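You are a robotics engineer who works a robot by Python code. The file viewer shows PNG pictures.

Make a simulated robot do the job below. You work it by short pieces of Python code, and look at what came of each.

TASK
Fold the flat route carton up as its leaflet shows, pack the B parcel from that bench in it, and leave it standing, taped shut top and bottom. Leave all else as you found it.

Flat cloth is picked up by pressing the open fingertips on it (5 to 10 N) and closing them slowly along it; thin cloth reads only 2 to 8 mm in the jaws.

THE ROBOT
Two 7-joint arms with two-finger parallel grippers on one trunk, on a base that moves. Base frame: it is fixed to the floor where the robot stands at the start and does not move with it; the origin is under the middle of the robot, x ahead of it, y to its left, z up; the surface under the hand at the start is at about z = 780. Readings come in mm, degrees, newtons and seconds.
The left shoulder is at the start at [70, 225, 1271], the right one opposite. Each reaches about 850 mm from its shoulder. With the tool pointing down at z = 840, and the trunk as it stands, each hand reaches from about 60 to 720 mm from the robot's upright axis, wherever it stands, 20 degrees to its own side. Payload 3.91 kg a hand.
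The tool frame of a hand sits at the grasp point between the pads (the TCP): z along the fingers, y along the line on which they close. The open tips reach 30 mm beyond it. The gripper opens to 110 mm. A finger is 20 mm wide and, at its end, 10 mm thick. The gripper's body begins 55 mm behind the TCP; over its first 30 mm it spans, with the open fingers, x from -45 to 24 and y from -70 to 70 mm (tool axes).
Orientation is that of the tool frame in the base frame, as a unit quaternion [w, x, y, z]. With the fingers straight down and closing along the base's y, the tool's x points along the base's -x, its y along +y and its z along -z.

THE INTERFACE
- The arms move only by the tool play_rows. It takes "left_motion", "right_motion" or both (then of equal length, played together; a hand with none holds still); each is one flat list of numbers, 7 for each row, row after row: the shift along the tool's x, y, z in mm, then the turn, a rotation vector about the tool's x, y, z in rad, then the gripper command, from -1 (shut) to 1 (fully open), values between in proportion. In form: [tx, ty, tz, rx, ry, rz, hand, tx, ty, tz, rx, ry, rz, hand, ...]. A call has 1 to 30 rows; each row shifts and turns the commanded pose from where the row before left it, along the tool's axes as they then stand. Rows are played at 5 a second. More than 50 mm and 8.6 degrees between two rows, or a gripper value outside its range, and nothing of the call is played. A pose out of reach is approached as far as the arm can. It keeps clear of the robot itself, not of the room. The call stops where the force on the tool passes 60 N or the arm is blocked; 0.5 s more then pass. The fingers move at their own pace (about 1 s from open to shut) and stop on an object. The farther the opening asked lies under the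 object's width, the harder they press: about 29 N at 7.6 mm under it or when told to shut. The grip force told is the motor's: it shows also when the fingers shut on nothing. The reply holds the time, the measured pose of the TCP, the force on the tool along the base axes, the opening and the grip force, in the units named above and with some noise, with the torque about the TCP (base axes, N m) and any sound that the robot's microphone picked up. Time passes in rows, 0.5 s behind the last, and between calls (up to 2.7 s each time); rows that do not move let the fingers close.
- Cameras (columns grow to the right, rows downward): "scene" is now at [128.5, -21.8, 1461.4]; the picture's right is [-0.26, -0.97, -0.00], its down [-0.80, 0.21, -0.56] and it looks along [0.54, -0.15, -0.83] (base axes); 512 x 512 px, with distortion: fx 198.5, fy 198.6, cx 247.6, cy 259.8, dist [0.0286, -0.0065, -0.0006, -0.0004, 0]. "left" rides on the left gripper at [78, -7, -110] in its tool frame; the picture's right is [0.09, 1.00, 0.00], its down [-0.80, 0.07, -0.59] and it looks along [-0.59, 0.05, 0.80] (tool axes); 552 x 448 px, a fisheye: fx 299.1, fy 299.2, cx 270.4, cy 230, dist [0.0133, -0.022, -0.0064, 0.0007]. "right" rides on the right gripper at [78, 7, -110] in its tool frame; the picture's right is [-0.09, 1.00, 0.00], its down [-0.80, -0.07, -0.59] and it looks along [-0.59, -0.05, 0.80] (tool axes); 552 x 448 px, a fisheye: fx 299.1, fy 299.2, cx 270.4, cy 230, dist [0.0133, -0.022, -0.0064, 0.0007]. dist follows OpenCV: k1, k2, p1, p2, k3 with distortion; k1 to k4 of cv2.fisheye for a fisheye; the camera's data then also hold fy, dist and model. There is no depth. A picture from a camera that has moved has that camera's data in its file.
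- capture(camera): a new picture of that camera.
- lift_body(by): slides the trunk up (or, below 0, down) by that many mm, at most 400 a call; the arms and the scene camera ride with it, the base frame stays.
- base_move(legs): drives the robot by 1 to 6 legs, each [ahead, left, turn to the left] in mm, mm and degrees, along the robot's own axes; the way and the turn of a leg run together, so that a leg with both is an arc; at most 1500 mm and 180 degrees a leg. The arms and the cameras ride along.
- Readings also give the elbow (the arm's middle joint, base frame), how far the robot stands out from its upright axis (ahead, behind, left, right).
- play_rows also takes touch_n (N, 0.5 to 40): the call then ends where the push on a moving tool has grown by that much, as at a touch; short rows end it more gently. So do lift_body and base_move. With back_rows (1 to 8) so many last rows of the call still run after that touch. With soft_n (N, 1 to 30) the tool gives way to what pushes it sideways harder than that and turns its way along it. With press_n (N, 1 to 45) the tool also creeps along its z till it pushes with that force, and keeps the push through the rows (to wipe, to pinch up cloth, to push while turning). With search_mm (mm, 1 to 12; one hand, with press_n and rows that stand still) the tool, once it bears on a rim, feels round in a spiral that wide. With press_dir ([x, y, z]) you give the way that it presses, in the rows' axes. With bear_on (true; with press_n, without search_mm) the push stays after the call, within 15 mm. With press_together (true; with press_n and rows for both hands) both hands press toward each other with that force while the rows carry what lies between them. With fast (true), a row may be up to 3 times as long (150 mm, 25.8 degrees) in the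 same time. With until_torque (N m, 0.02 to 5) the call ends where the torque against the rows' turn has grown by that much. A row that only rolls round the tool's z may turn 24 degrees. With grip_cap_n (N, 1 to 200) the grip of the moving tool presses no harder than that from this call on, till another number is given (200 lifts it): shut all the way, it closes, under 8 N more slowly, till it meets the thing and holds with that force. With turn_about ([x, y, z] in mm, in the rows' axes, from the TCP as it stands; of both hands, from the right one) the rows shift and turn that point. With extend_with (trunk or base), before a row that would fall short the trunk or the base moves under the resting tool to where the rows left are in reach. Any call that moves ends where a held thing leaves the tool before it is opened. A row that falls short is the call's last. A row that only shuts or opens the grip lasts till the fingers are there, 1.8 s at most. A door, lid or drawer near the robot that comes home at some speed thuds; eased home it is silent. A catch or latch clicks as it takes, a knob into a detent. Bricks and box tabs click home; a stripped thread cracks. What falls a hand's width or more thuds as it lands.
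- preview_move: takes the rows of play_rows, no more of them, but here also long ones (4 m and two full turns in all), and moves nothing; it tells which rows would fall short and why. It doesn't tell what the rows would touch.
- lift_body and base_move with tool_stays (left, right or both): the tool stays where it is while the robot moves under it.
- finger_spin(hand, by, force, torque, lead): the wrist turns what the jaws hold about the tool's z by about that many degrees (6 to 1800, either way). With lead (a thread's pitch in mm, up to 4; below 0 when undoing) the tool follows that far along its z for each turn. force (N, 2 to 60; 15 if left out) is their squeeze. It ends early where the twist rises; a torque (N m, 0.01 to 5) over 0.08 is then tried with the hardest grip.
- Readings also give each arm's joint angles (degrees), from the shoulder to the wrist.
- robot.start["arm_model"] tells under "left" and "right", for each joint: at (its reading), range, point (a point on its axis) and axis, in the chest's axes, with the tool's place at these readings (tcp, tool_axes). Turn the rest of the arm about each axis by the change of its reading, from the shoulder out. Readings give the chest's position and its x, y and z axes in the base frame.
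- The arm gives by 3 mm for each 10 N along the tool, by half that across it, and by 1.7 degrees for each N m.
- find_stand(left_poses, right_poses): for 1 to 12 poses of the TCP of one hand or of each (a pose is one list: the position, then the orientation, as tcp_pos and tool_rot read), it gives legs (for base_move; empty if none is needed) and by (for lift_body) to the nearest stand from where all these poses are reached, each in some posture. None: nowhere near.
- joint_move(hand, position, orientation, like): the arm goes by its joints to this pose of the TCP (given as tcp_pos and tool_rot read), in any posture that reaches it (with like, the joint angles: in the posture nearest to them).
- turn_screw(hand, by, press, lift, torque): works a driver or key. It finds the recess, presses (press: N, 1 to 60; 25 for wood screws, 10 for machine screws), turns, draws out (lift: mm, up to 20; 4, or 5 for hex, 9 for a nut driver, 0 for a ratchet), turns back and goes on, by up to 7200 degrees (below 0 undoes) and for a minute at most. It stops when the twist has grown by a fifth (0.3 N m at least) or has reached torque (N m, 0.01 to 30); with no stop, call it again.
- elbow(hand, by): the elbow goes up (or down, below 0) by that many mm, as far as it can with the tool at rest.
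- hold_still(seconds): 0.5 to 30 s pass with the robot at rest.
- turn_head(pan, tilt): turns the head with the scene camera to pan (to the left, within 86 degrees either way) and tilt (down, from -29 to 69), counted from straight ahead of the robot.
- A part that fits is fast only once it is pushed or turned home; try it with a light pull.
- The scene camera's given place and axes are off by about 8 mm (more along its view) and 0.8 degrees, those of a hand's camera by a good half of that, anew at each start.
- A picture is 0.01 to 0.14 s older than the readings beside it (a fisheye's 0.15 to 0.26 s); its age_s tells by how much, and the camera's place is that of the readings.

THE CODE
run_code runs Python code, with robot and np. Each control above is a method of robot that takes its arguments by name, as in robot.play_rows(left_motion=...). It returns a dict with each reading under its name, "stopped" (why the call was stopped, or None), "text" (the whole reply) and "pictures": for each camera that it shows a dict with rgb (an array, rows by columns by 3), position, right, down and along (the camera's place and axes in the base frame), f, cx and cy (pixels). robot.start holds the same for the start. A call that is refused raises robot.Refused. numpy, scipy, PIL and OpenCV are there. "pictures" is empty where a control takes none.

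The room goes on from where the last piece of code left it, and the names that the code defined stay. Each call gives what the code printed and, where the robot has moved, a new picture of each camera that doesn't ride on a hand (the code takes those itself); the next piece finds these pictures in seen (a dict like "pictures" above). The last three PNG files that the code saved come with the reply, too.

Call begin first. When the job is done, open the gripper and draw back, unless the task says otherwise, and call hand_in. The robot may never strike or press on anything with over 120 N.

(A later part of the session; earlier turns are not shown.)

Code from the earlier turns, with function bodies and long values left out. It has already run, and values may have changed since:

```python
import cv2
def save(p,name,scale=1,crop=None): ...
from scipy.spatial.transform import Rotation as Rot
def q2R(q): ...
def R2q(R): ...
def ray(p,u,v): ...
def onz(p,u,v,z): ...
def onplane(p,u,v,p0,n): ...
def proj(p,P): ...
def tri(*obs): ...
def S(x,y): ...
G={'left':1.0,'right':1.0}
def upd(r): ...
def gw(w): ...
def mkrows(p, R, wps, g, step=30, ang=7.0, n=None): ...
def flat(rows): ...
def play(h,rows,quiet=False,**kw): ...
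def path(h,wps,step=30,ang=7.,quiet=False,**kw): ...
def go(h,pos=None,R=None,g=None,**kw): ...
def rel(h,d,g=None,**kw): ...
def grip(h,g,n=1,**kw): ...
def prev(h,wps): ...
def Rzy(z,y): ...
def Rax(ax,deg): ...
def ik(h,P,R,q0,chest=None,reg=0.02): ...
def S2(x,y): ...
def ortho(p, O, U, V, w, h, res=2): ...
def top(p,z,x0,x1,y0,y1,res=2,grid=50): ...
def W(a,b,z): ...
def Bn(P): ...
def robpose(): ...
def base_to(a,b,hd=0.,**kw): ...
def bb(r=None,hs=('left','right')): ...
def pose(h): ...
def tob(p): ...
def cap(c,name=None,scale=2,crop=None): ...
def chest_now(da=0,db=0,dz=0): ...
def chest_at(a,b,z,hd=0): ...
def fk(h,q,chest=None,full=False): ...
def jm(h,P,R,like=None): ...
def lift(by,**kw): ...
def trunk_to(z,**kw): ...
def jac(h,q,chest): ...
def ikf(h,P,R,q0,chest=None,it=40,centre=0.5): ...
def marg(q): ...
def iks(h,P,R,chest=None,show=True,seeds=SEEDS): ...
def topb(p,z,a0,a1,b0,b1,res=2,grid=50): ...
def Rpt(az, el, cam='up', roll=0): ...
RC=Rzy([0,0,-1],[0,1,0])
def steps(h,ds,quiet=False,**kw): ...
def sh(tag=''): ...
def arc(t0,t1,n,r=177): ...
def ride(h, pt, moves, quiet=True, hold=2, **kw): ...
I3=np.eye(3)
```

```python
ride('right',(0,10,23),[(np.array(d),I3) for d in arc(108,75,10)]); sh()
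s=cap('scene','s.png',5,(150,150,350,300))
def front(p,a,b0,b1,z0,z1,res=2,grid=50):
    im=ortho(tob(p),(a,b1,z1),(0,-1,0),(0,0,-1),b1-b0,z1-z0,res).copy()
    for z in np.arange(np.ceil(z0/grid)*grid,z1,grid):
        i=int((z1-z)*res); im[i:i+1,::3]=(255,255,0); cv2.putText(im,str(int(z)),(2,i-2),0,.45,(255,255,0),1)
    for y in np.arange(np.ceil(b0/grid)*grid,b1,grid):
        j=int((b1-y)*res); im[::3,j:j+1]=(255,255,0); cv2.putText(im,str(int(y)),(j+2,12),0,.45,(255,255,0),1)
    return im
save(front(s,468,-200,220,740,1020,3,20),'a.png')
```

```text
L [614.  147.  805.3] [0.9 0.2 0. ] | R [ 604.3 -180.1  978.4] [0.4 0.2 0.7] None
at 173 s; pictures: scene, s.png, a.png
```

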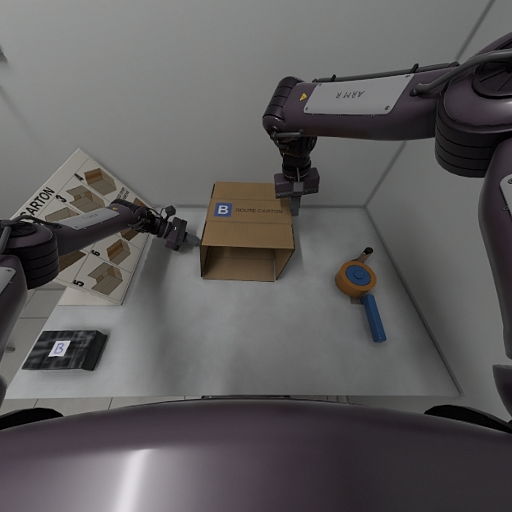

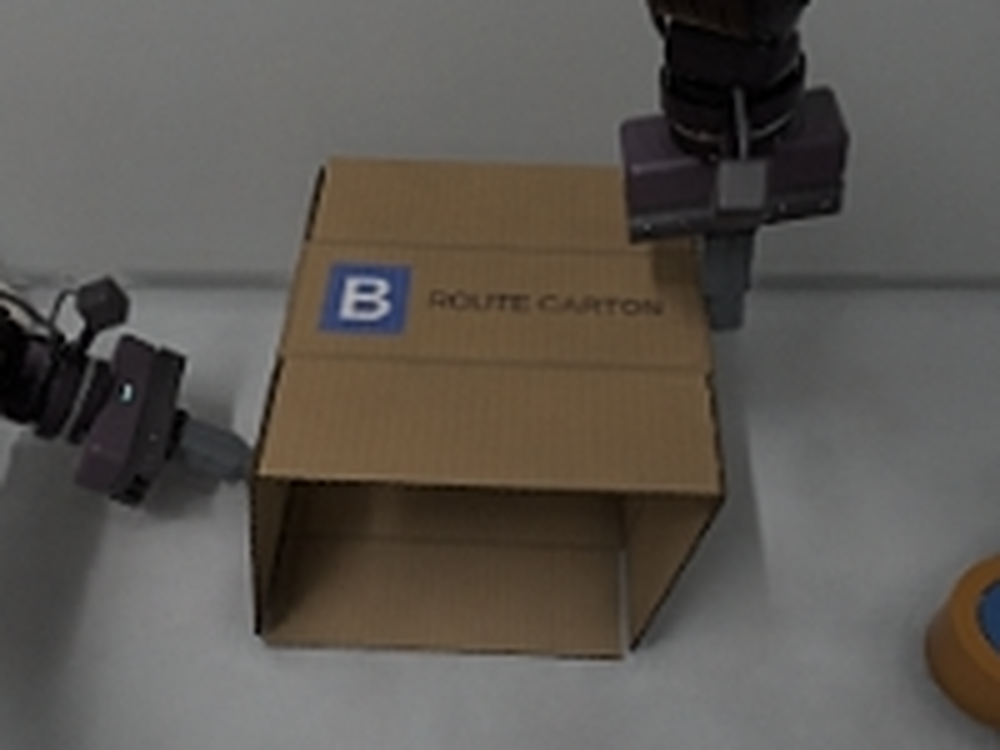

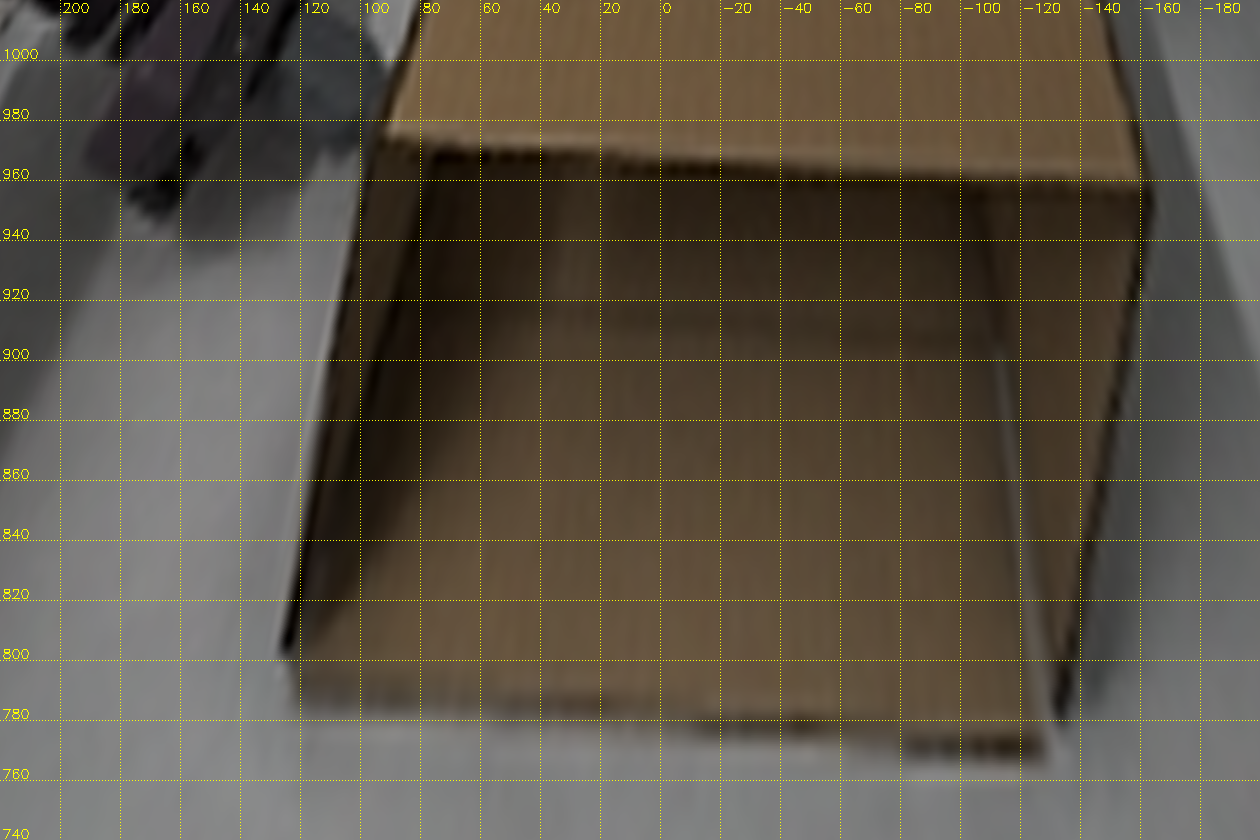

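```python
path('right',[((600,-230,1010),RC),((500,-260,1020),None)])
path('left',[((612,190,850),None),((480,230,930),None)])
def simpath(h,poses,q0,chest,show=True):
    q=np.array(q0,float); out=[]
    for P,R in poses:
        q,e,pts=ikf(h,np.array(P,float),R,q,chest,it=25); out.append((marg(q),e,q.copy(),pts[3]))
        if show: print('   m',round(marg(q)),'e',round(e,1),np.round(q).astype(int),np.round(pts[3]).astype(int))
    return out
def tiltposes(b,phi=10):
    return [((490,b,870),Rpt(0,phi)),((480,b,950),Rpt(0,phi+15)),((470,b,1030),Rpt(0,phi+40)),((460,b,1075),Rpt(0,phi+65)),((450,b,1060),Rpt(0,phi+90)),((450,b,1042),Rpt(0,phi+90))]
for zc in (1300,1440):
  ch=chest_at(-40,-15,zc)
  print('chest',zc)
  o=iks('left',*tiltposes(110)[-1],chest=ch,show=False)
  for m,q,el in o[:1]+[x for x in o if x[1][0]<45 and x[1][0]>-10][:1]:
    print(' start',np.round(q)); simpath('left',tiltposes(110)[::-1],q,ch)
```

```text
t=174.8 stop=None
 right: P=[ 499.1 -260.5 1020.9] z=[-0.0, -0.0, -1.0] y=[0.0, 1.0, -0.0] F=[-0.2 -0.2 -0.2] M=[-0.01, -0.03, -0.01] w=0.0 gf=22.5 q=[127, 39, -126, 98, -75, 26, 144] el=[265, -437, 1338]
t=177.2 stop=None
 left: P=[477.8 231.6 929.4] z=[0.01, -0.83, -0.57] y=[-1.0, -0.01, -0.0] F=[-0.1  0.7  0.7] M=[0.01, 0.01, 0.01] w=0.0 gf=23.1 q=[94, 71, -114, 90, -43, 52, -147] el=[178, 465, 1200]
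chest 1300
 start [ 115.   20. -127.   90.  -67.   33.  -24.]
   m 18 e 0.0 [ 115   20 -128   90  -66   33  -24] [ 296  299 1413]
   m 18 e 0.0 [ 118   20 -128   91  -66   35  -24] [ 291  299 1425]
   m 21 e 0.0 [ 120   31 -122  110  -63    5  -13] [ 267  349 1427]
   m 24 e 0.0 [ 106   36 -119  120  -59  -37  -12] [ 277  375 1360]
   m 0 e 17.9 [ 100   20 -147  113  -12  -73  -25] [ 316  304 1333]
   m 0 e 90.7 [  83   -1 -147   90  -38  -87   16] [ 327  197 1247]
chest 1440
 start [  91.   20. -121.   78.  -66.   16.  -31.]
   m 19 e 0.0 [  93   19 -122   78  -65   17  -30] [ 321  294 1443]
   m 19 e 0.0 [  96   19 -123   81  -65   19  -29] [ 320  296 1458]
   m 25 e 0.0 [  95   31 -118  101  -59  -14  -22] [ 298  350 1455]
   m 31 e 0.0 [  78   38 -116  106  -34  -52  -41] [ 271  384 1380]
   m 14 e 0.0 [  57   27 -133   83   50  -58  -94] [ 255  333 1279]
   m 21 e 0.0 [  29    8 -119   32   63  -36  -95] [ 169  235 1174]
 start [  16.  -11.   -2.   86.  -21. -115. -154.]
   m 0 e 0.0 [  17  -11   -2   86  -21 -115 -154] [ 135  155 1163]
   m 0 e 15.3 [  17  -11   -2   88  -19 -115 -156] [ 138  154 1165]
   m 17 e 0.0 [   7   -2   -9  105  -27  -98 -144] [  87  196 1145]
   m 36 e 0.0 [  14   36  -48  108   -3  -64 -120] [ 105  375 1199]
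   m 34 e 0.0 [  25   32  -86   83   50  -36 -129] [ 144  353 1199]
   m 23 e 0.0 [  18    7  -83   34   61   -7 -117] [ 129  228 1156]
at 177 s; pictures: scene
```

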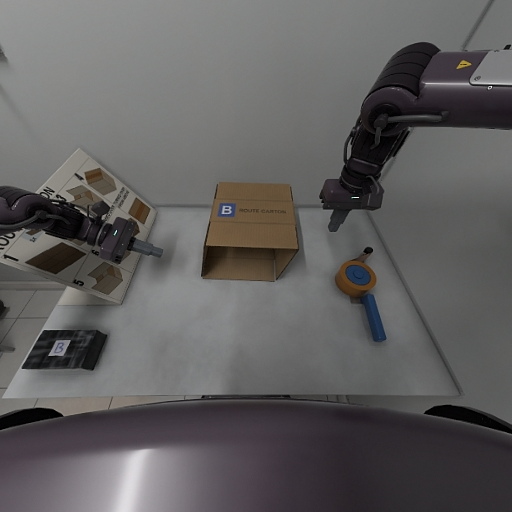

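```python
trunk_to(1420)
base_to(-50,-15,0); bb()
R0=Rpt(0,15)
prev('left',[((400,130,1050),Rpt(-20,30)),((400,110,900),R0),((490,110,875),R0)])
prev('right',[((420,-200,1150),Rax([0,0,1],90)@RC),((400,-160,1050),Rpt(20,60)),((400,-146,900),R0),((490,-146,875),R0)])
```

```text
lift None 1421.8
base None [-48.4 -10.6   0.1]
t=182.0 stop=None
 left: P=[ 429.8  258.  1151.4] z=[0.01, -0.82, -0.57] y=[-1.0, -0.01, -0.01] F=[-0.4  0.7 -0.1] M=[0.03, 0.01, 0.03] w=0.0 gf=22.6 q=[93, 71, -112, 90, -44, 51, -147] el=[134, 492, 1419]
 right: P=[ 450.  -233.1 1244.3] z=[0.0, -0.0, -1.0] y=[0.0, 1.0, -0.0] F=[0.1 0.2 0.1] M=[0.04, -0.04, 0.0] w=0.0 gf=22.6 q=[127, 39, -126, 99, -75, 26, 144] el=[220, -413, 1561]
every row is in reach
every row is in reach
at 182 s; pictures: scene
```

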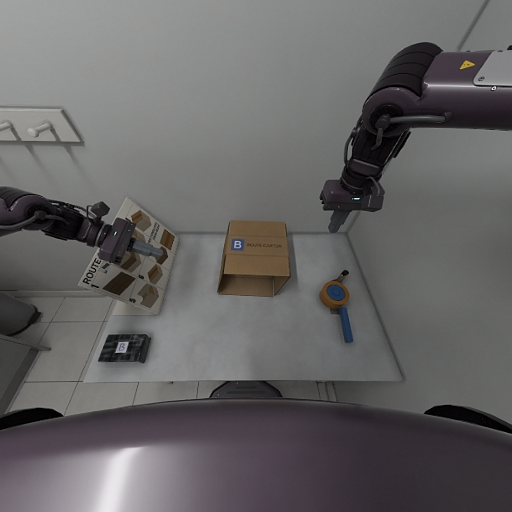

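```python
go('right',(450,-200,1150),Rax([0,0,1],90)@RC,g=gw(70))
go('right',(420,-160,1050),Rpt(20,60))
go('right',(400,-146,900),R0)
path('left',[((400,130,1050),Rpt(-20,30),gw(70)),((400,110,900),R0)])
a=cap('left','l.png',2); b=cap('right','r.png',2)
```

```text
t=185.0 stop=None
 right: P=[ 454.3 -201.9 1148.6] z=[-0.01, 0.0, -1.0] y=[-1.0, -0.0, 0.01] F=[0.6 0.6 0. ] M=[-0.02, -0.02, 0.0] w=70.2 gf=0.0 q=[116, 34, -128, 98, -65, 18, 61] el=[258, -391, 1522]
t=189.0 stop=None
 right: P=[ 420.  -158.8 1048.2] z=[0.48, 0.17, -0.86] y=[0.34, -0.94, 0.0] F=[-0.5  1.2  0. ] M=[-0.02, 0.01, 0.0] w=70.2 gf=0.0 q=[95, 50, -125, 118, -35, -32, -55] el=[222, -458, 1421]
t=191.4 stop=None
 right: P=[ 399.2 -146.4  899.3] z=[0.96, 0.01, -0.26] y=[0.01, -1.0, 0.0] F=[ 0.7 -0.8  0.7] M=[-0.0, 0.01, 0.04] w=70.2 gf=0.1 q=[39, 23, -132, 71, 82, -49, -116] el=[186, -341, 1189]
t=195.9 stop=None
 left: P=[400.1 110.2 897. ] z=[0.97, 0.0, -0.26] y=[0.0, -1.0, -0.01] F=[-0.3  0.2  0. ] M=[0.0, 0.0, -0.03] w=70.2 gf=0.1 q=[26, 25, -108, 71, 76, -33, -126] el=[133, 324, 1164]
at 196 s; pictures: scene, l.png, r.png
```

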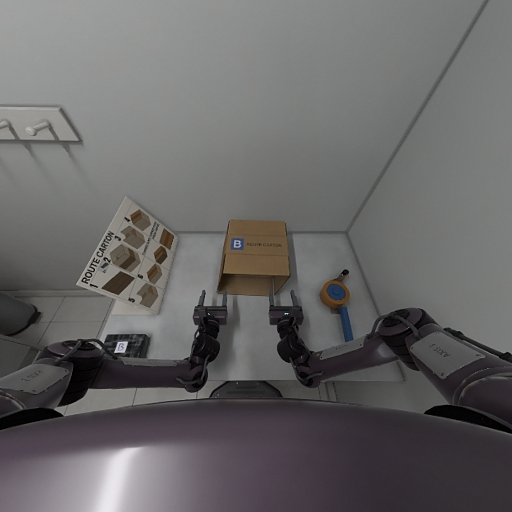

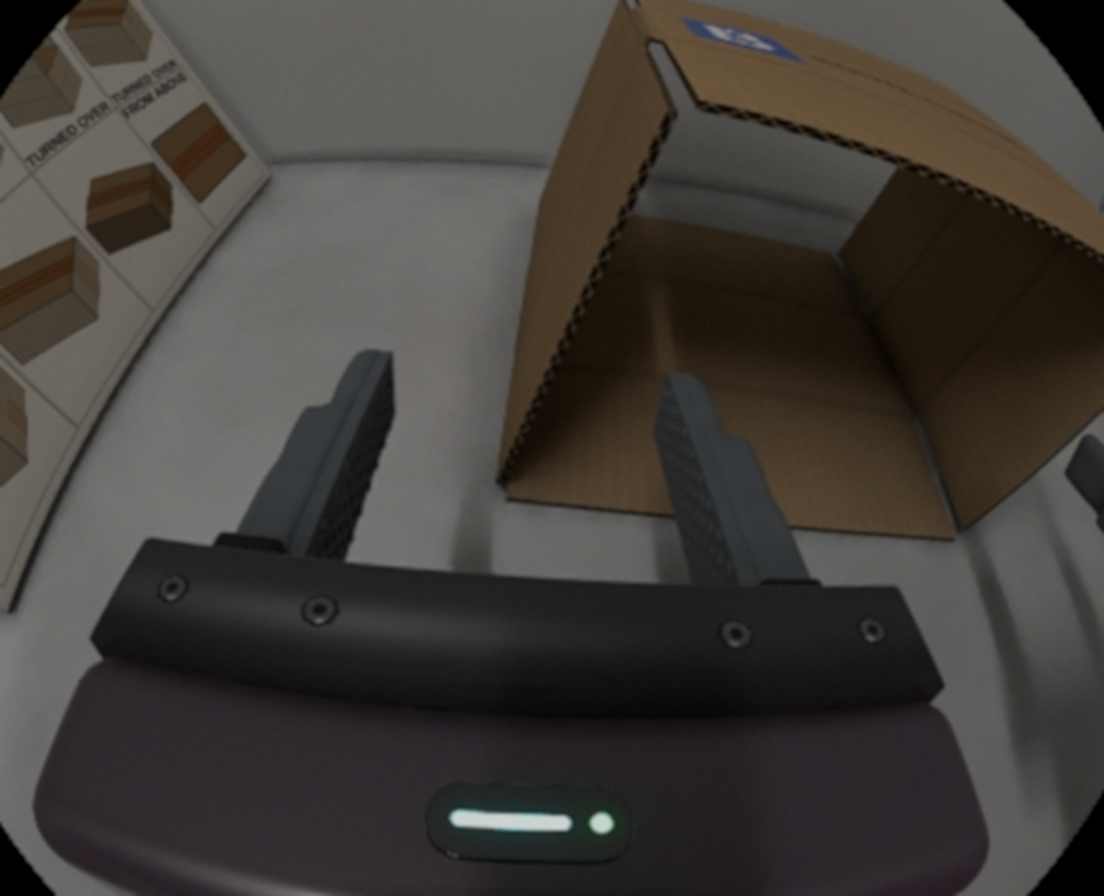

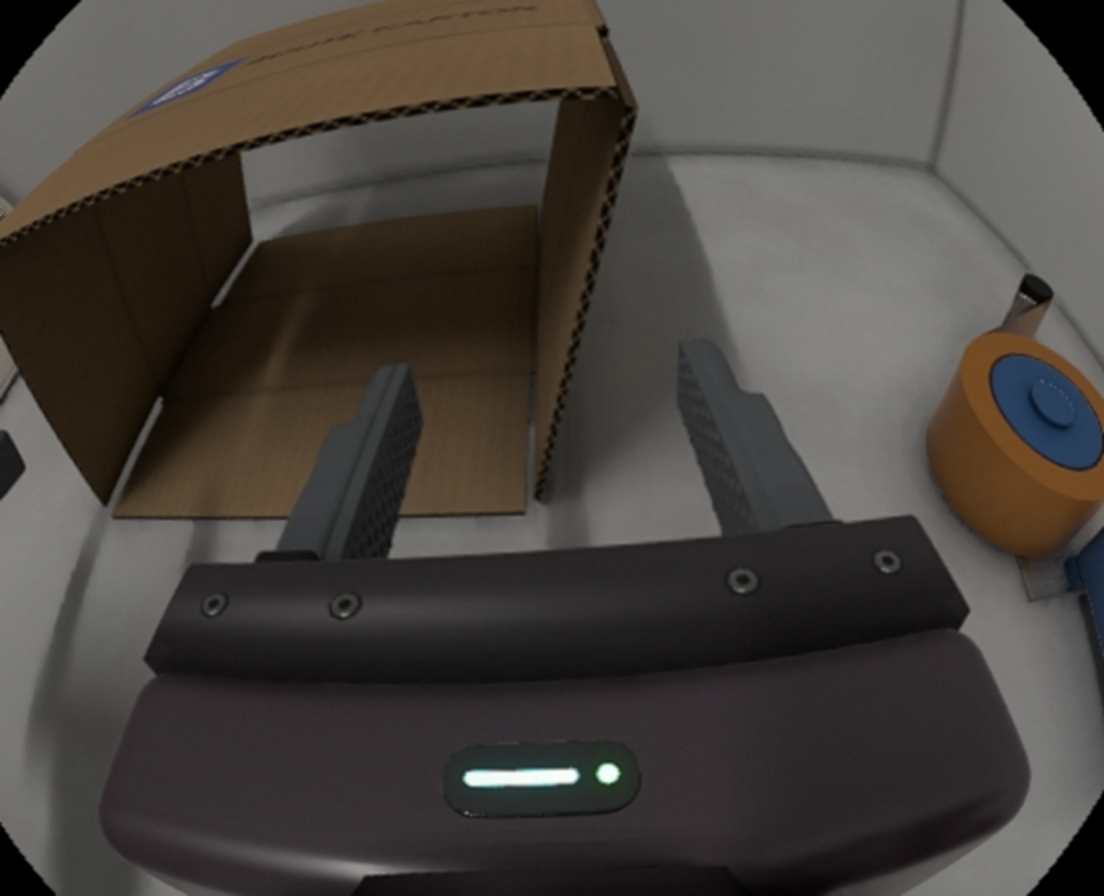

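```python
def T2(*o): 
    X,e=tri(*[(p,u/2,v/2) for p,u,v in o]); print(X,e); return X
LB=T2((a,501,483),(b,108,503)); LT=T2((a,673,115),(b,-2,322))
RB=T2((a,961,528),(b,540,499))
T2((a,508,498),(b,115,517)); T2((a,953,540),(b,524,513)); T2((a,698,105),(b,-2,245))
print(onplane(a,673/2,115/2,LB,[1,0,0]),onplane(b,633/2,107/2,RB,[1,0,0]))
print(onz(a,508/2,498/2,782),onz(b,115/2,517/2,782),onz(a,953/2,540/2,782),onz(b,524/2,513/2,782))
```

```text
[481.1 120.9 776.7] [2.3, 2.3]
[474.8  78.4 936.6] [13.7, 13.7]
[ 467.9 -138.8  775.9] [2.3, 2.3]
[476.1 117.2 770.5] [1.4, 1.4]
[ 461.9 -131.1  773.5] [2.8, 2.8]
[488.2  71.2 951.2] [0.2, 0.2]
[481.1  79.5 949. ] [ 467.9 -177.4  950.4]
[466.4 117.2 782. ] [469.6 104.6 782. ] [ 453.2 -120.2  782. ] [ 459.5 -131.9  782. ]
at 196 s; pictures: none, as the robot has not moved
```

```python
def rows2(wl,wr,step=30,ang=7.):
    (pl,Rl),(pr,Rr)=pose('left'),pose('right'); n=[]; P=[pl,pr];RR=[Rl,Rr]
    for w in zip(wl,wr):
        k=1
        for i in (0,1):
            p1=P[i] if w[i][0] is None else np.array(w[i][0],float); R1=RR[i] if w[i][1] is None else w[i][1]
            k=max(k,int(np.ceil(np.linalg.norm(p1-P[i])/step-1e-6)),int(np.ceil(np.degrees(Rot.from_matrix(RR[i].T@R1).magnitude())/ang-1e-6)))
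            P[i],RR[i]=p1,R1
        n.append(k)
    return mkrows(pl,Rl,wl,G['left'],n=n)[0],mkrows(pr,Rr,wr,G['right'],n=n)[0]
def play2(L,Rr,quiet=False,**kw):
    for i in range(0,len(L),30):
        r=upd(robot.play_rows(left_motion=flat(L[i:i+30]),right_motion=flat(Rr[i:i+30]),**kw))
        if r['stopped'] or 'out of reach' in r['text']: break
    G['left']=L[-1][6];G['right']=Rr[-1][6]
    if not quiet: bb(r)
    return r
def path2(wl,wr,step=30,ang=7.,quiet=False,**kw): return play2(*rows2(wl,wr,step,ang),quiet,**kw)
def prev2(wl,wr):
    L,Rr=rows2(wl,wr,1e4,360); print(robot.preview_move(left_motion=flat(L),right_motion=flat(Rr))['text'])
def grip2(gl,gr,n=2,**kw): return play2([[0,0,0,0,0,0,gl]]*n,[[0,0,0,0,0,0,gr]]*n,**kw)
Y3=Rax([0,0,1],-2.9)
Rf=Y3@Rax([1,0,0],13)@Rpt(0,15); print(Rf[:,1])
GL=np.array([505,99,866.]);GR=np.array([492,-158.5,866.])
path2([(GL-Rf[:,2]*75,Rf),(GL,Rf)],[(GR-Rf[:,2]*75,Rf),(GR,Rf)],step=15,touch_n=4)
a=cap('left','l.png',1.5); b=cap('right','r.png',1.5)
```

```text
[-0.  -1.  -0.2]
t=201.5 stop=None
 left: P=[505.8  99.6 866.2] z=[0.97, 0.01, -0.26] y=[-0.05, -0.97, -0.22] F=[-0.4 -0.4  0.2] M=[-0.03, -0.02, 0.0] w=70.2 gf=0.1 q=[30, 13, -103, 46, 57, -30, -122] el=[164, 266, 1158]
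 right: P=[ 490.1 -158.5  866.7] z=[0.97, 0.01, -0.25] y=[-0.05, -0.97, -0.23] F=[ 0.7 -0.2  0.6] M=[0.03, -0.0, 0.0] w=70.2 gf=0.1 q=[33, 20, -111, 52, 60, -32, -91] el=[168, -320, 1168]
at 202 s; pictures: scene, l.png, r.png
```

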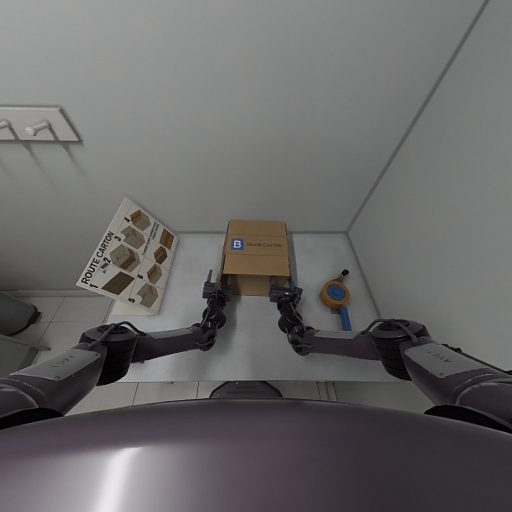

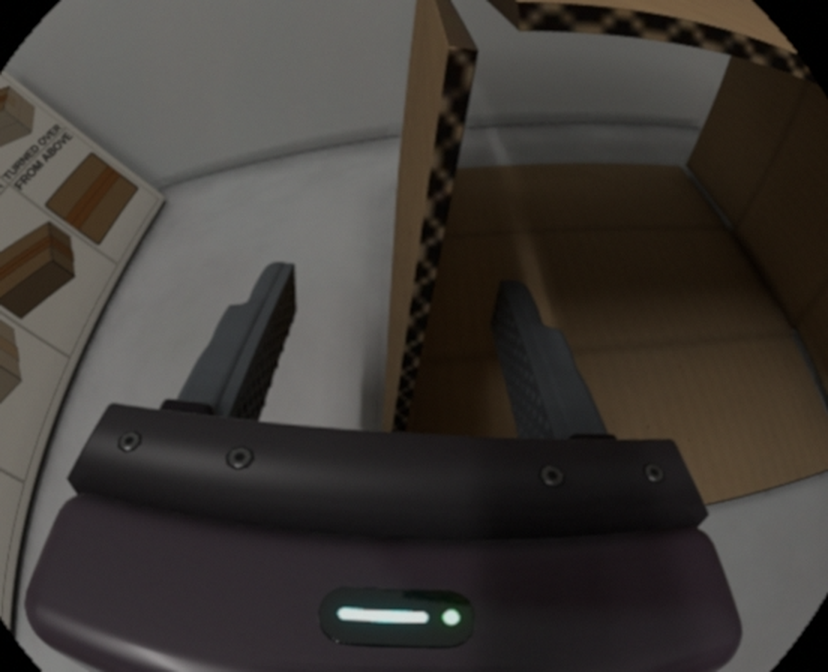

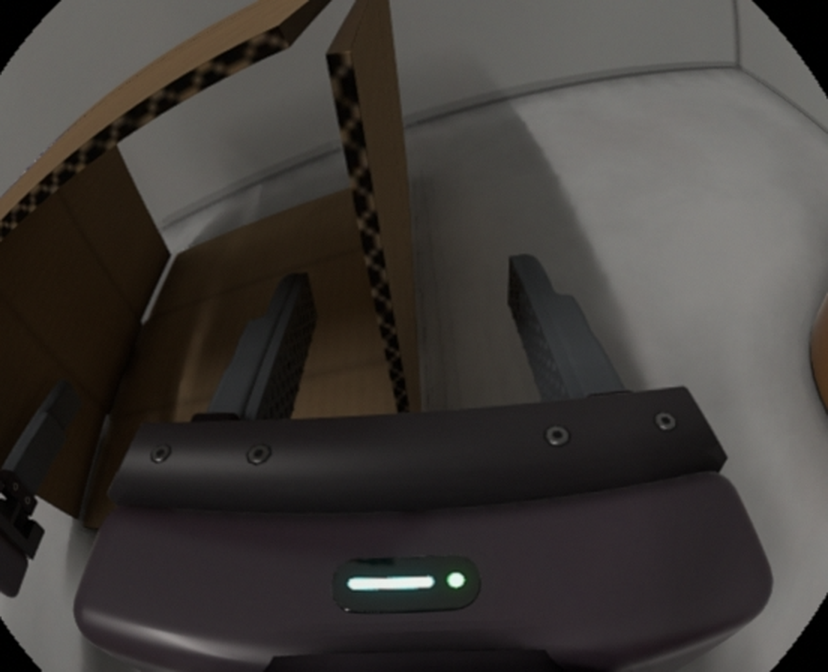

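```python
for h,p,aa,pts in(('left',a,480,[(400,425),(440,180),(462,52)]),('right',b,467,[(403,408),(360,180),(341,56)])):
    P,R=pose(h)
    print(h,[ (R.T@(onplane(p,u/1.5,v/1.5,(aa,P[1],0),Y3[:,0])-P)).round(1).tolist() for u,v in pts])
```

```text
left [[-11.9, 1.4, -23.5], [60.6, 1.7, -43.3], [79.8, 2.0, -48.6]]
right [[-7.1, -0.7, -22.0], [59.7, -1.1, -39.8], [79.3, -0.8, -45.0]]
at 202 s; pictures: none, as the robot has not moved
```

```python
play2([[0,1.5,0,0,0,0,gw(20)]],[[0,-1,0,0,0,0,gw(20)]],True)
grip2(-1,-1,3)
Rs=Rpt(0,15)
path2([(GL+[0,0,20],Rf),((497,110,900),Rs)],[(GR+[0,0,20],Rf),((497,-146,900),Rs)],step=8,ang=3)
def tiltwps(b): return [((490,b,960),Rpt(0,27)),((480,b,1035),Rpt(0,52)),((470,b,1085),Rpt(0,80)),((460,b,1085),Rpt(0,105))]
prev2(tiltwps(110),tiltwps(-146))
```

```text
t=203.6 stop=None
 left: P=[506.7  97.4 866.3] z=[0.97, 0.01, -0.26] y=[-0.05, -0.97, -0.22] F=[-0.9  0.2 -1. ] M=[0.09, -0.02, -0.05] w=3.0 gf=28.7 q=[30, 13, -103, 45, 57, -30, -122] el=[164, 261, 1160]
 right: P=[ 490.9 -156.2  866.7] z=[0.97, 0.01, -0.25] y=[-0.05, -0.97, -0.23] F=[-0.2 -0.7  1.2] M=[0.0, 0.05, 0.03] w=3.0 gf=29.0 q=[33, 20, -111, 52, 59, -32, -91] el=[171, -318, 1168]
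  > left_mean force: [-0.13, -0.2, -0.05]
  > right_mean force: [-0.06, 0.07, 0.19]
t=205.6 stop=None
 left: P=[496.9 108.2 898.4] z=[0.97, -0.01, -0.26] y=[-0.01, -1.0, -0.0] F=[-0.6 -3.9 -0.8] M=[-0.04, 0.04, -0.17] w=3.0 gf=28.8 q=[30, 22, -99, 62, 59, -30, -118] el=[163, 309, 1170]
 right: P=[ 496.6 -145.4  900.8] z=[0.97, 0.01, -0.26] y=[0.01, -1.0, -0.0] F=[ 0.9  3.4 -0.1] M=[0.13, 0.12, 0.22] w=3.0 gf=29.2 q=[38, 23, -114, 62, 60, -38, -108] el=[189, -338, 1190]
every row is in reach
at 206 s; pictures: scene
```

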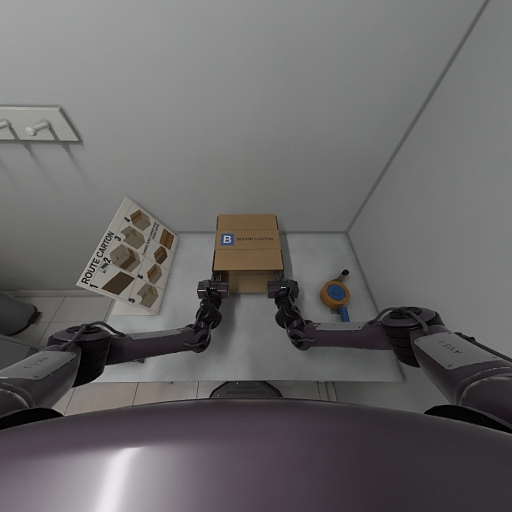

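```python
R_=pose('left')[1]
play2([list(R_.T@[0,-1.2,0])+[0,0,0,-1]],[list(R_.T@[0,1.2,0])+[0,0,0,-1]])
bl,br=pose('left')[0][1],pose('right')[0][1]
def rigid2(c_moves,step=20,ang=4,hold=2,quiet=False,**kw):
    # c_moves: list of (shift of the midpoint, rotation) totals from now; same rows rule for both, noise free spacing
    (pl,Rl),(pr,Rr)=pose('left'),pose('right'); c=(pl+pr)/2; wl=[];wr=[]; d0=np.zeros(3);Q0=I3
    for d,Q in c_moves:
        d=np.array(d,float); rv=Rot.from_matrix(Q@Q0.T).as_rotvec()
        k=max(1,int(np.ceil(np.linalg.norm(d-d0)/step)),int(np.ceil(np.degrees(np.linalg.norm(rv))/ang)))
        for j in range(1,k+1):
            dj=d0+(d-d0)*j/k; Qj=Rot.from_rotvec(rv*j/k).as_matrix()@Q0
            wl.append((c+dj+Qj@(pl-c),Qj@Rl)); wr.append((c+dj+Qj@(pr-c),Qj@Rr))
        d0,Q0=d,Q
    L=mkrows(pl,Rl,wl,G['left'],n=[1]*len(wl))[0]+[[0,0,0,0,0,0,G['left']]]*hold
    Rr_=mkrows(pr,Rr,wr,G['right'],n=[1]*len(wr))[0]+[[0,0,0,0,0,0,G['right']]]*hold
    return play2(L,Rr_,quiet,**kw)
Ry=lambda d:Rax([0,1,0],d)
rigid2([((-7,0,60),Ry(12)),((-17,0,135),Ry(37))])
rigid2([((-10,0,50),Ry(28)),((-20,0,50),Ry(53))])
a=cap('left','l.png',1.5); b=cap('right','r.png',1.5)
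```

```text
t=206.1 stop=None
 left: P=[497.4 109.8 900.7] z=[0.97, -0.0, -0.26] y=[-0.0, -1.0, -0.0] F=[ 0.4 -2.  -0.8] M=[-0.04, 0.04, -0.1] w=3.0 gf=29.4 q=[30, 22, -99, 62, 59, -31, -118] el=[160, 308, 1170]
 right: P=[ 496.8 -145.8  901. ] z=[0.97, 0.01, -0.26] y=[0.01, -1.0, -0.0] F=[-0.1  2.1  0.2] M=[0.06, 0.13, 0.18] w=3.0 gf=29.2 q=[38, 23, -114, 62, 60, -39, -108] el=[189, -338, 1190]
t=208.7 stop=None
 left: P=[ 479.5  110.  1034.9] z=[0.61, -0.01, -0.79] y=[-0.0, -1.0, 0.01] F=[-0.  -2.1 -2. ] M=[0.07, -0.57, -0.1] w=3.0 gf=28.2 q=[22, 35, -45, 107, -31, -67, -98] el=[124, 376, 1187]
 right: P=[ 479.5 -145.4 1035.7] z=[0.61, 0.0, -0.79] y=[0.0, -1.0, -0.0] F=[0.6 0.5 0.8] M=[0.05, 0.67, 0.08] w=3.0 gf=29.1 q=[35, 42, -58, 106, -41, -61, -77] el=[161, -425, 1234]
  > left_mean force: [-0.6, -0.86, -0.68]
  > right_mean force: [-0.12, 0.87, -0.34]
t=214.8 stop=None
 left: P=[ 460.7  109.8 1084. ] z=[-0.25, -0.01, -0.97] y=[0.01, -1.0, 0.0] F=[-0.4 -0.8 -1.1] M=[0.03, -0.14, -0.18] w=3.0 gf=28.6 q=[97, 17, -120, 73, -74, 27, -35] el=[312, 283, 1453]
 right: P=[ 460.4 -144.7 1086. ] z=[-0.25, 0.0, -0.97] y=[-0.0, -1.0, -0.0] F=[0.7 1.5 0. ] M=[0.0, 0.14, 0.09] w=3.0 gf=28.7 q=[89, 21, -106, 69, -84, 16, -42] el=[304, -323, 1419]
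  > left_mean force: [-0.18, 0.36, -0.74]
  > right_mean force: [0.01, -0.3, -0.48]
at 215 s; pictures: scene, l.png, r.png
```

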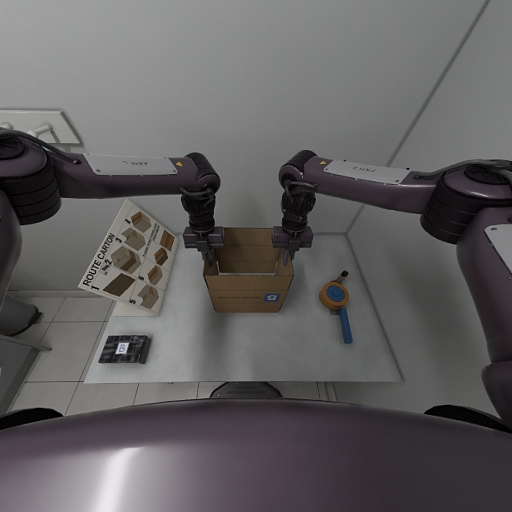

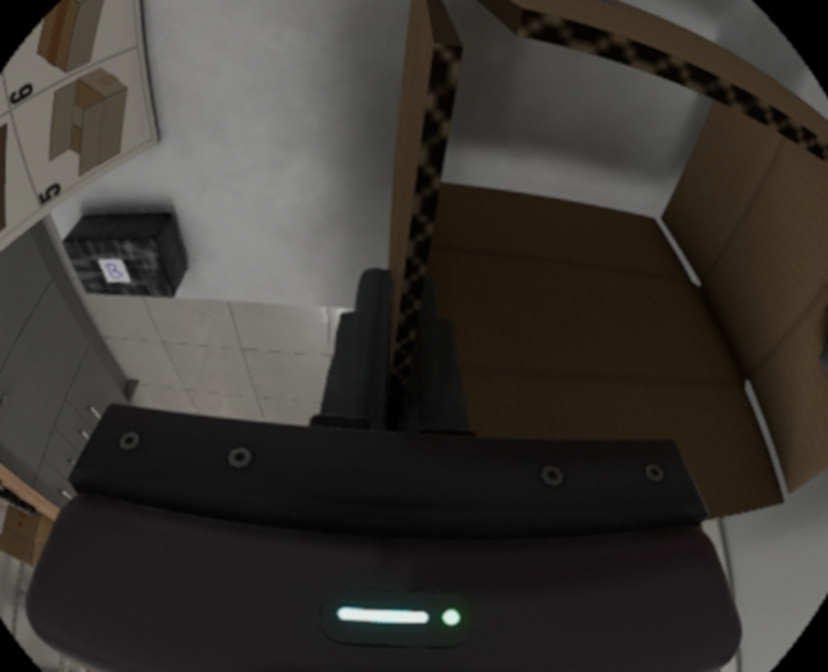

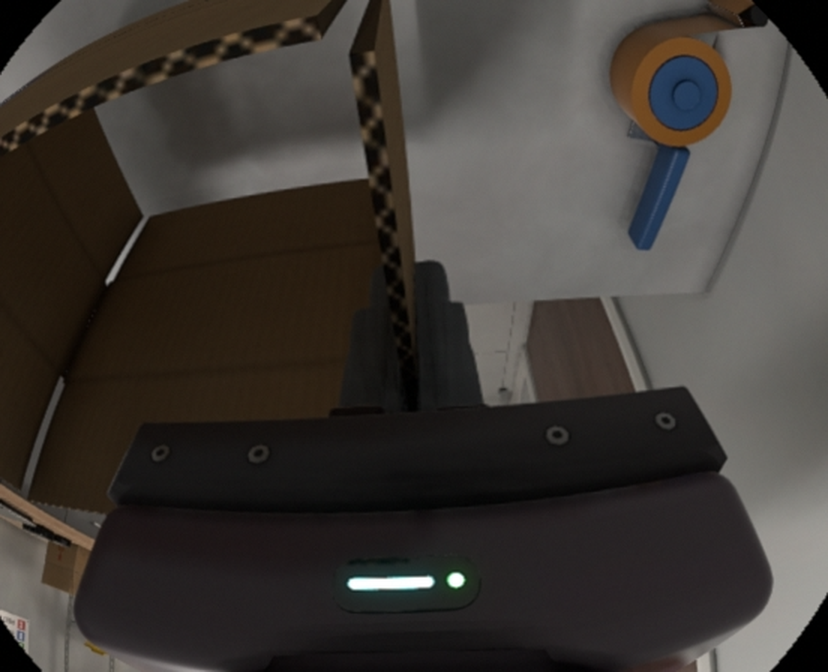

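```python
def twist2(deg,n=None,hold=2):
    n=n or int(np.ceil(abs(deg)/4)); rows=[]
    for h in('left','right'):
        R=pose(h)[1]; rv=R.T@np.array([0,0,np.radians(deg)/n])
        rows.append([[0,0,0]+list(rv)+[G[h]]]*n+[[0,0,0,0,0,0,G[h]]]*hold)
    return play2(*rows,True)
def meanM(n=4):
    o=[]
    for i in range(n):
        r=upd(robot.hold_still(seconds=0.5)); o.append(np.r_[Bn(r['left_moment']),Bn(r['right_moment']),Bn(r['left_force']),Bn(r['right_force'])])
    o=np.mean(o,0); d=pose('left')[0]-pose('right')[0]
    print('ML',o[:3].round(2).tolist(),'MR',o[3:6].round(2).tolist(),'FL',o[6:9],'FR',o[9:],'sumMz',round(o[2]+o[5],3))
meanM()
twist2(18); meanM(2)
twist2(17); meanM(4)
s=cap('scene','s.png',4,(160,180,340,340))
twist2(-35); meanM()
```

```text
ML [-0.01, -0.14, -0.18] MR [0.04, 0.15, 0.1] FL [-0.7 -1.  -0.6] FR [ 0.1  1.  -0.2] sumMz -0.083
ML [0.01, -0.13, -0.22] MR [0.05, 0.16, 0.08] FL [-0.3 -1.1 -0.8] FR [ 0.8  1.4 -1.1] sumMz -0.14
ML [-0.02, -0.08, -0.22] MR [0.07, 0.1, 0.06] FL [-0.9 -2.3 -0.7] FR [ 0.5  2.7 -0.6] sumMz -0.155
ML [0.04, 0.01, -0.14] MR [-0.0, -0.01, 0.17] FL [ 0.4  0.  -0.9] FR [ 0.2  0.  -0.7] sumMz 0.027
at 228 s; pictures: scene, s.png
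```

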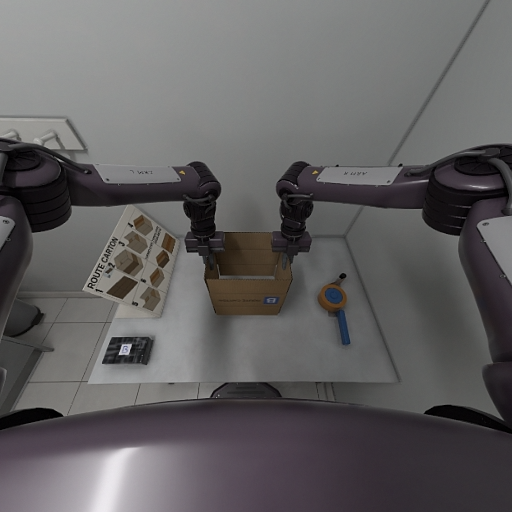

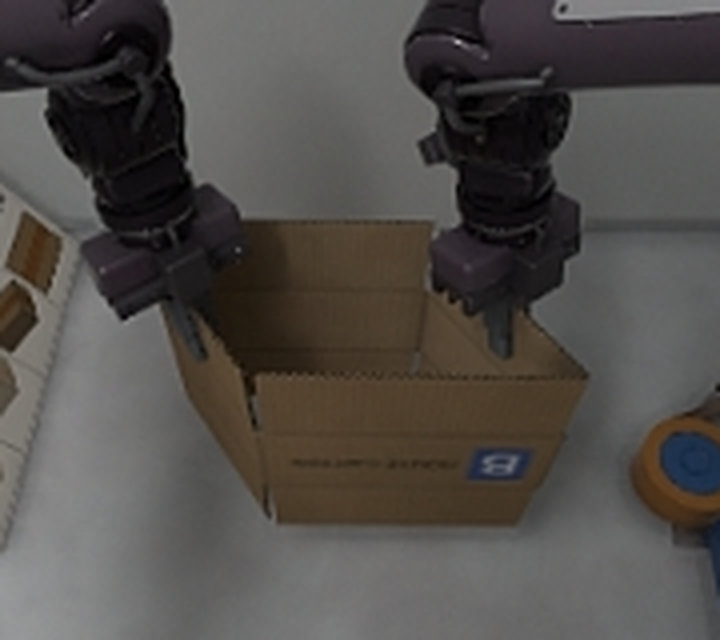

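```python
rigid2([((-10,0,-35),I3)],step=10,hold=0,quiet=True)
rigid2([((0,0,-30),I3)],step=2,hold=0,touch_n=3)
meanM(2)
```

```text
t=233.2 stop=stopped in row 12 (right hand): the force on the tool changed by as much as was asked; the commanded pose now lies on the row's line, as far along as the tool got
 left: P=[ 448.6  109.6 1029.6] z=[-0.26, -0.01, -0.97] y=[0.01, -1.0, 0.01] F=[-0.5 -0.2 -1.1] M=[0.01, 0.02, -0.11] w=3.0 gf=29.1 q=[89, 15, -120, 68, -70, 22, -36] el=[314, 276, 1424]
 right: P=[ 450.8 -145.2 1032.2] z=[-0.26, 0.01, -0.97] y=[-0.0, -1.0, -0.01] F=[ 0.6  0.3 -0.1] M=[0.07, -0.05, 0.14] w=3.0 gf=28.8 q=[90, 17, -122, 70, -68, 23, -37] el=[310, -308, 1430]
  > stopped in row 12 (right hand): the force on the tool changed by as much as was asked; the commanded pose now lies on the row's line, as far along as the tool got
ML [-0.01, 0.01, -0.14] MR [0.05, -0.02, 0.15] FL [ 0.2 -0.8 -0.5] FR [-0.1  1.1 -0.3] sumMz 0.005
at 234 s; pictures: scene
```

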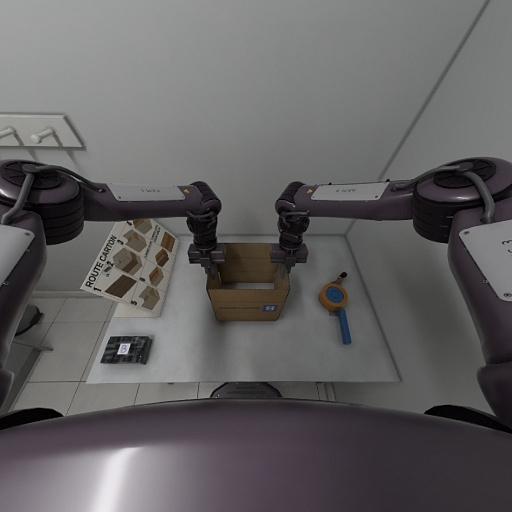

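```python
grip2(gw(40),gw(40),2,quiet=True)
path2([((470,110,1110),None),((440,90,1150),Rpt(0,90))],[((470,-145,1110),None),((440,-125,1150),Rpt(0,90))],step=20)
a=cap('left','l.png',2); b=cap('right','r.png',2)
```

```text
t=238.2 stop=None
 left: P=[ 438.3   90.2 1151.5] z=[0.0, -0.01, -1.0] y=[0.0, -1.0, 0.01] F=[0.1 0.6 0.1] M=[-0.02, -0.0, 0.01] w=40.2 gf=0.2 q=[107, 26, -114, 97, -71, 13, -20] el=[285, 328, 1499]
 right: P=[ 440.8 -124.1 1151.3] z=[0.0, 0.0, -1.0] y=[-0.0, -1.0, -0.0] F=[ 0.3 -0.2 -1.2] M=[0.02, 0.0, 0.01] w=39.9 gf=0.1 q=[108, 27, -117, 98, -70, 13, -20] el=[286, -355, 1508]
at 238 s; pictures: scene, l.png, r.png
```

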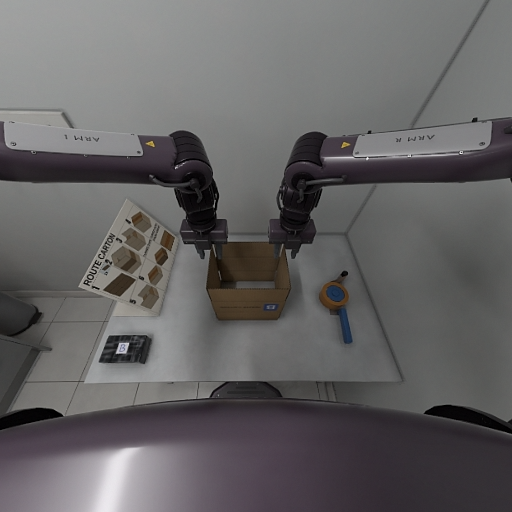

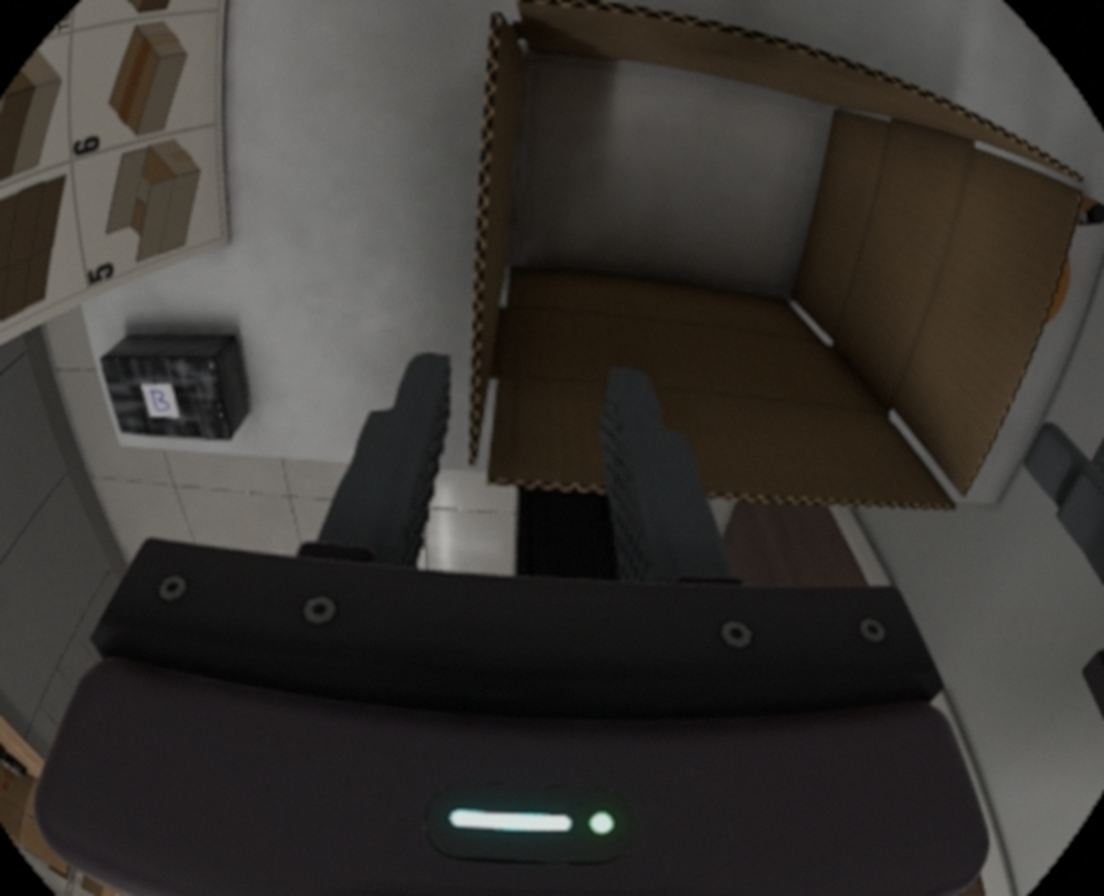

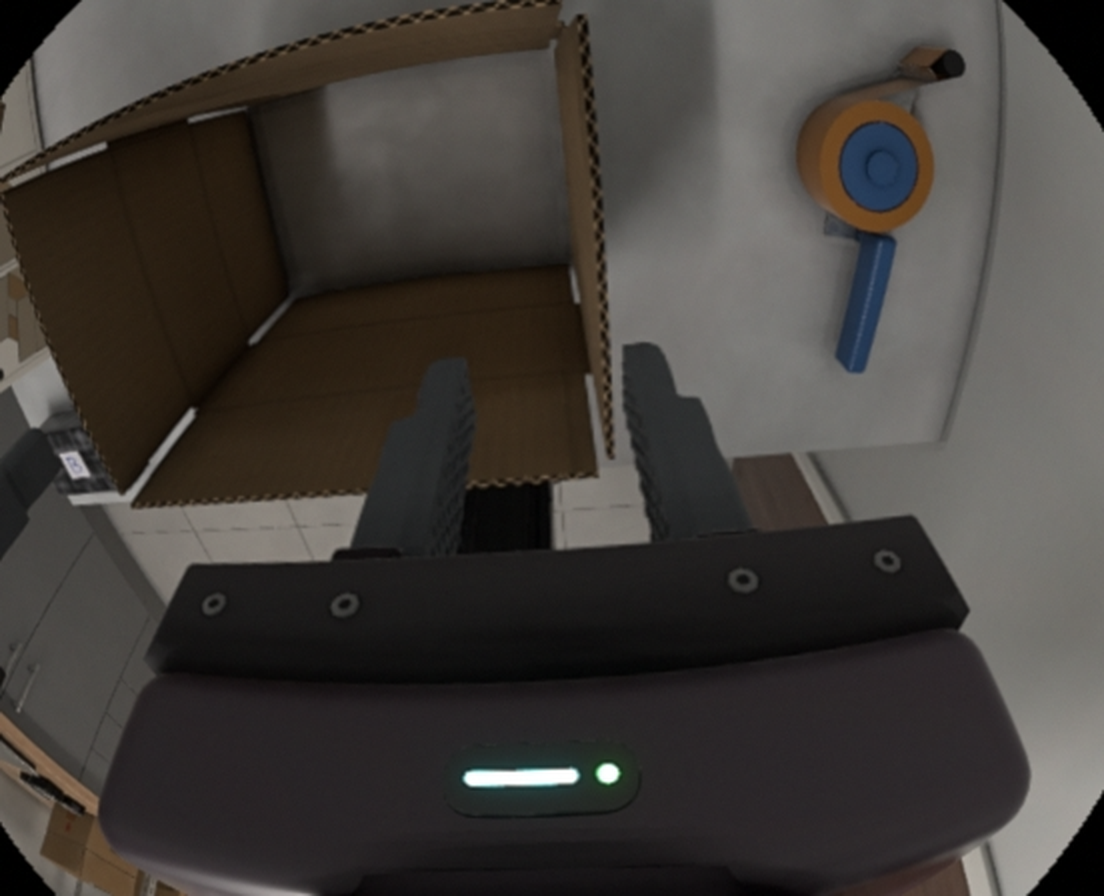

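```python
print('left minor top'); T2((a,498,18),(b,2,193)); T2((a,472,463),(b,122,492))
print('right minor top'); T2((a,1082,194),(b,582,18)); T2((a,965,494),(b,612,457))
print('near major top'); T2((a,489,482),(b,134,506)); T2((a,953,506),(b,597,475))
print('crease near L,R'); T2((a,495,379),(b,192,410)); T2((a,891,412),(b,589,375))
print('crease far L,R'); T2((a,523,45),(b,105,146)); T2((a,975,144),(b,555,45))
print('lower crease near L,R'); T2((a,503,305),(b,251,344)); T2((a,831,345),(b,577,301))
print('bottom near L,R'); T2((a,509,268),(b,293,297)); T2((a,790,300),(b,571,266))
```

```text
left minor top
[ 537.1  112.8 1053.1] [0.6, 0.6]
[ 360.9  113.4 1051.8] [2.5, 2.5]
right minor top
[ 536.5 -145.4 1059.5] [0.5, 0.5]
[ 364.7 -147.6 1056.8] [2.4, 2.4]
near major top
[ 353.9  105.4 1055.7] [2.4, 2.4]
[ 357.6 -140.9 1058.9] [2.2, 2.2]
crease near L,R
[359.3 107.7 969.1] [4.0, 4.0]
[ 360.3 -143.3  971.2] [0.7, 0.7]
crease far L,R
[535.8 105.9 972. ] [3.9, 3.9]
[ 535.8 -138.5  975.8] [2.7, 2.7]
lower crease near L,R
[359.6 108.5 867.2] [1.2, 1.2]
[ 362.4 -142.1  872.6] [3.7, 3.7]
bottom near L,R
[359.2 107.7 773.9] [3.6, 3.6]
[ 361.4 -141.8  783.3] [1.7, 1.7]
at 238 s; pictures: none, as the robot has not moved
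```

```python
ca,cb,zc=448.,-17.5,970.
HL=126.5
def Rin(side,el,camfar=True):
    # side=+1: left hand (points to -b); closing axis in the b-z plane; camera on far (+a) or near side
    z=np.array([0,-side*np.cos(np.radians(el)),-np.sin(np.radians(el))]); x=np.array([1. if camfar else -1.,0,0])
    return np.stack([x,np.cross(z,x),z],1)
def flap_pose(side,al,r,el,half,off=14.,a=None,camfar=True):
    t=np.radians(al); u=np.array([0,-side*np.sin(t),np.cos(t)]); n=np.array([0,side*np.cos(t),np.sin(t)])
    C=np.array([ca if a is None else a,cb+side*half,zc])+u*r+n*off; R=Rin(side,el,camfar)
    return C-R[:,2]*22,R
wl=[((448,170,1130),Rin(1,60),-1),flap_pose(1,-15,62,50,HL)]
wr=[((448,-205,1130),Rin(-1,60),-1),flap_pose(-1,-15,62,50,HL)]
fl=[flap_pose(1,al,62,el,HL) for al,el in((30,50),(60,50),(90,52),(130,58))]
fr=[flap_pose(-1,al,62,el,HL) for al,el in((30,50),(60,50),(90,52),(130,58))]
prev2(wl+fl,wr+fr)
path2(wl,wr,step=20)
```

```text
every row is in reach
t=241.4 stop=None
 left: P=[ 450.5  153.5 1042.5] z=[0.0, -0.64, -0.77] y=[-0.0, -0.77, 0.64] F=[ 0.7  0.2 -0.6] M=[0.0, 0.0, 0.01] w=0.0 gf=23.0 q=[87, 53, -116, 91, -35, 28, -46] el=[212, 440, 1393]
 right: P=[ 449.2 -188.5 1039.9] z=[-0.01, 0.64, -0.77] y=[-0.0, -0.77, -0.64] F=[-0.5 -0.5 -0.2] M=[-0.01, -0.01, 0.0] w=0.1 gf=22.9 q=[90, 53, -120, 91, -33, 30, -46] el=[211, -466, 1404]
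at 241 s; pictures: scene
```

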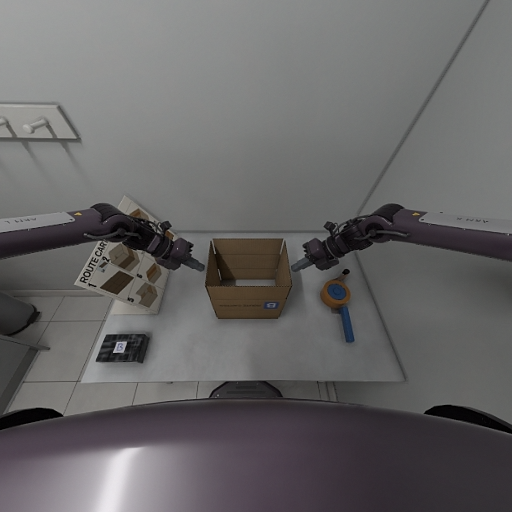

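```python
def fold2(als,r,els,half,hold=2,**kw):
    wl=[flap_pose(1,al,r,el,half) for al,el in zip(als,els)]; wr=[flap_pose(-1,al,r,el,half) for al,el in zip(als,els)]
    L,Rr=rows2(wl,wr,step=12)
    return play2(L+[[0,0,0,0,0,0,G['left']]]*hold,Rr+[[0,0,0,0,0,0,G['right']]]*hold,True,**kw)
fold2(np.arange(-10,21,5),62,[50]*20,HL); sh('20')
fold2(np.arange(25,51,5),62,[50]*20,HL); sh('50')
s=cap('scene','s.png',4,(160,190,340,340))
a=cap('left','l.png',1.5); b=cap('right','r.png',1.5)
```

```text
20 L [ 448.4  116.2 1048.8] [ 0.1  4.6 -1.2] | R [ 447.2 -152.1 1050.3] [-0.1 -5.1 -1.2] None
50 L [ 447.5   85.2 1038. ] [-0.1  4.8 -0.4] | R [ 448.6 -119.7 1038.2] [ 0.7 -4.3  0.4] None
at 245 s; pictures: scene, s.png, l.png, r.png
```

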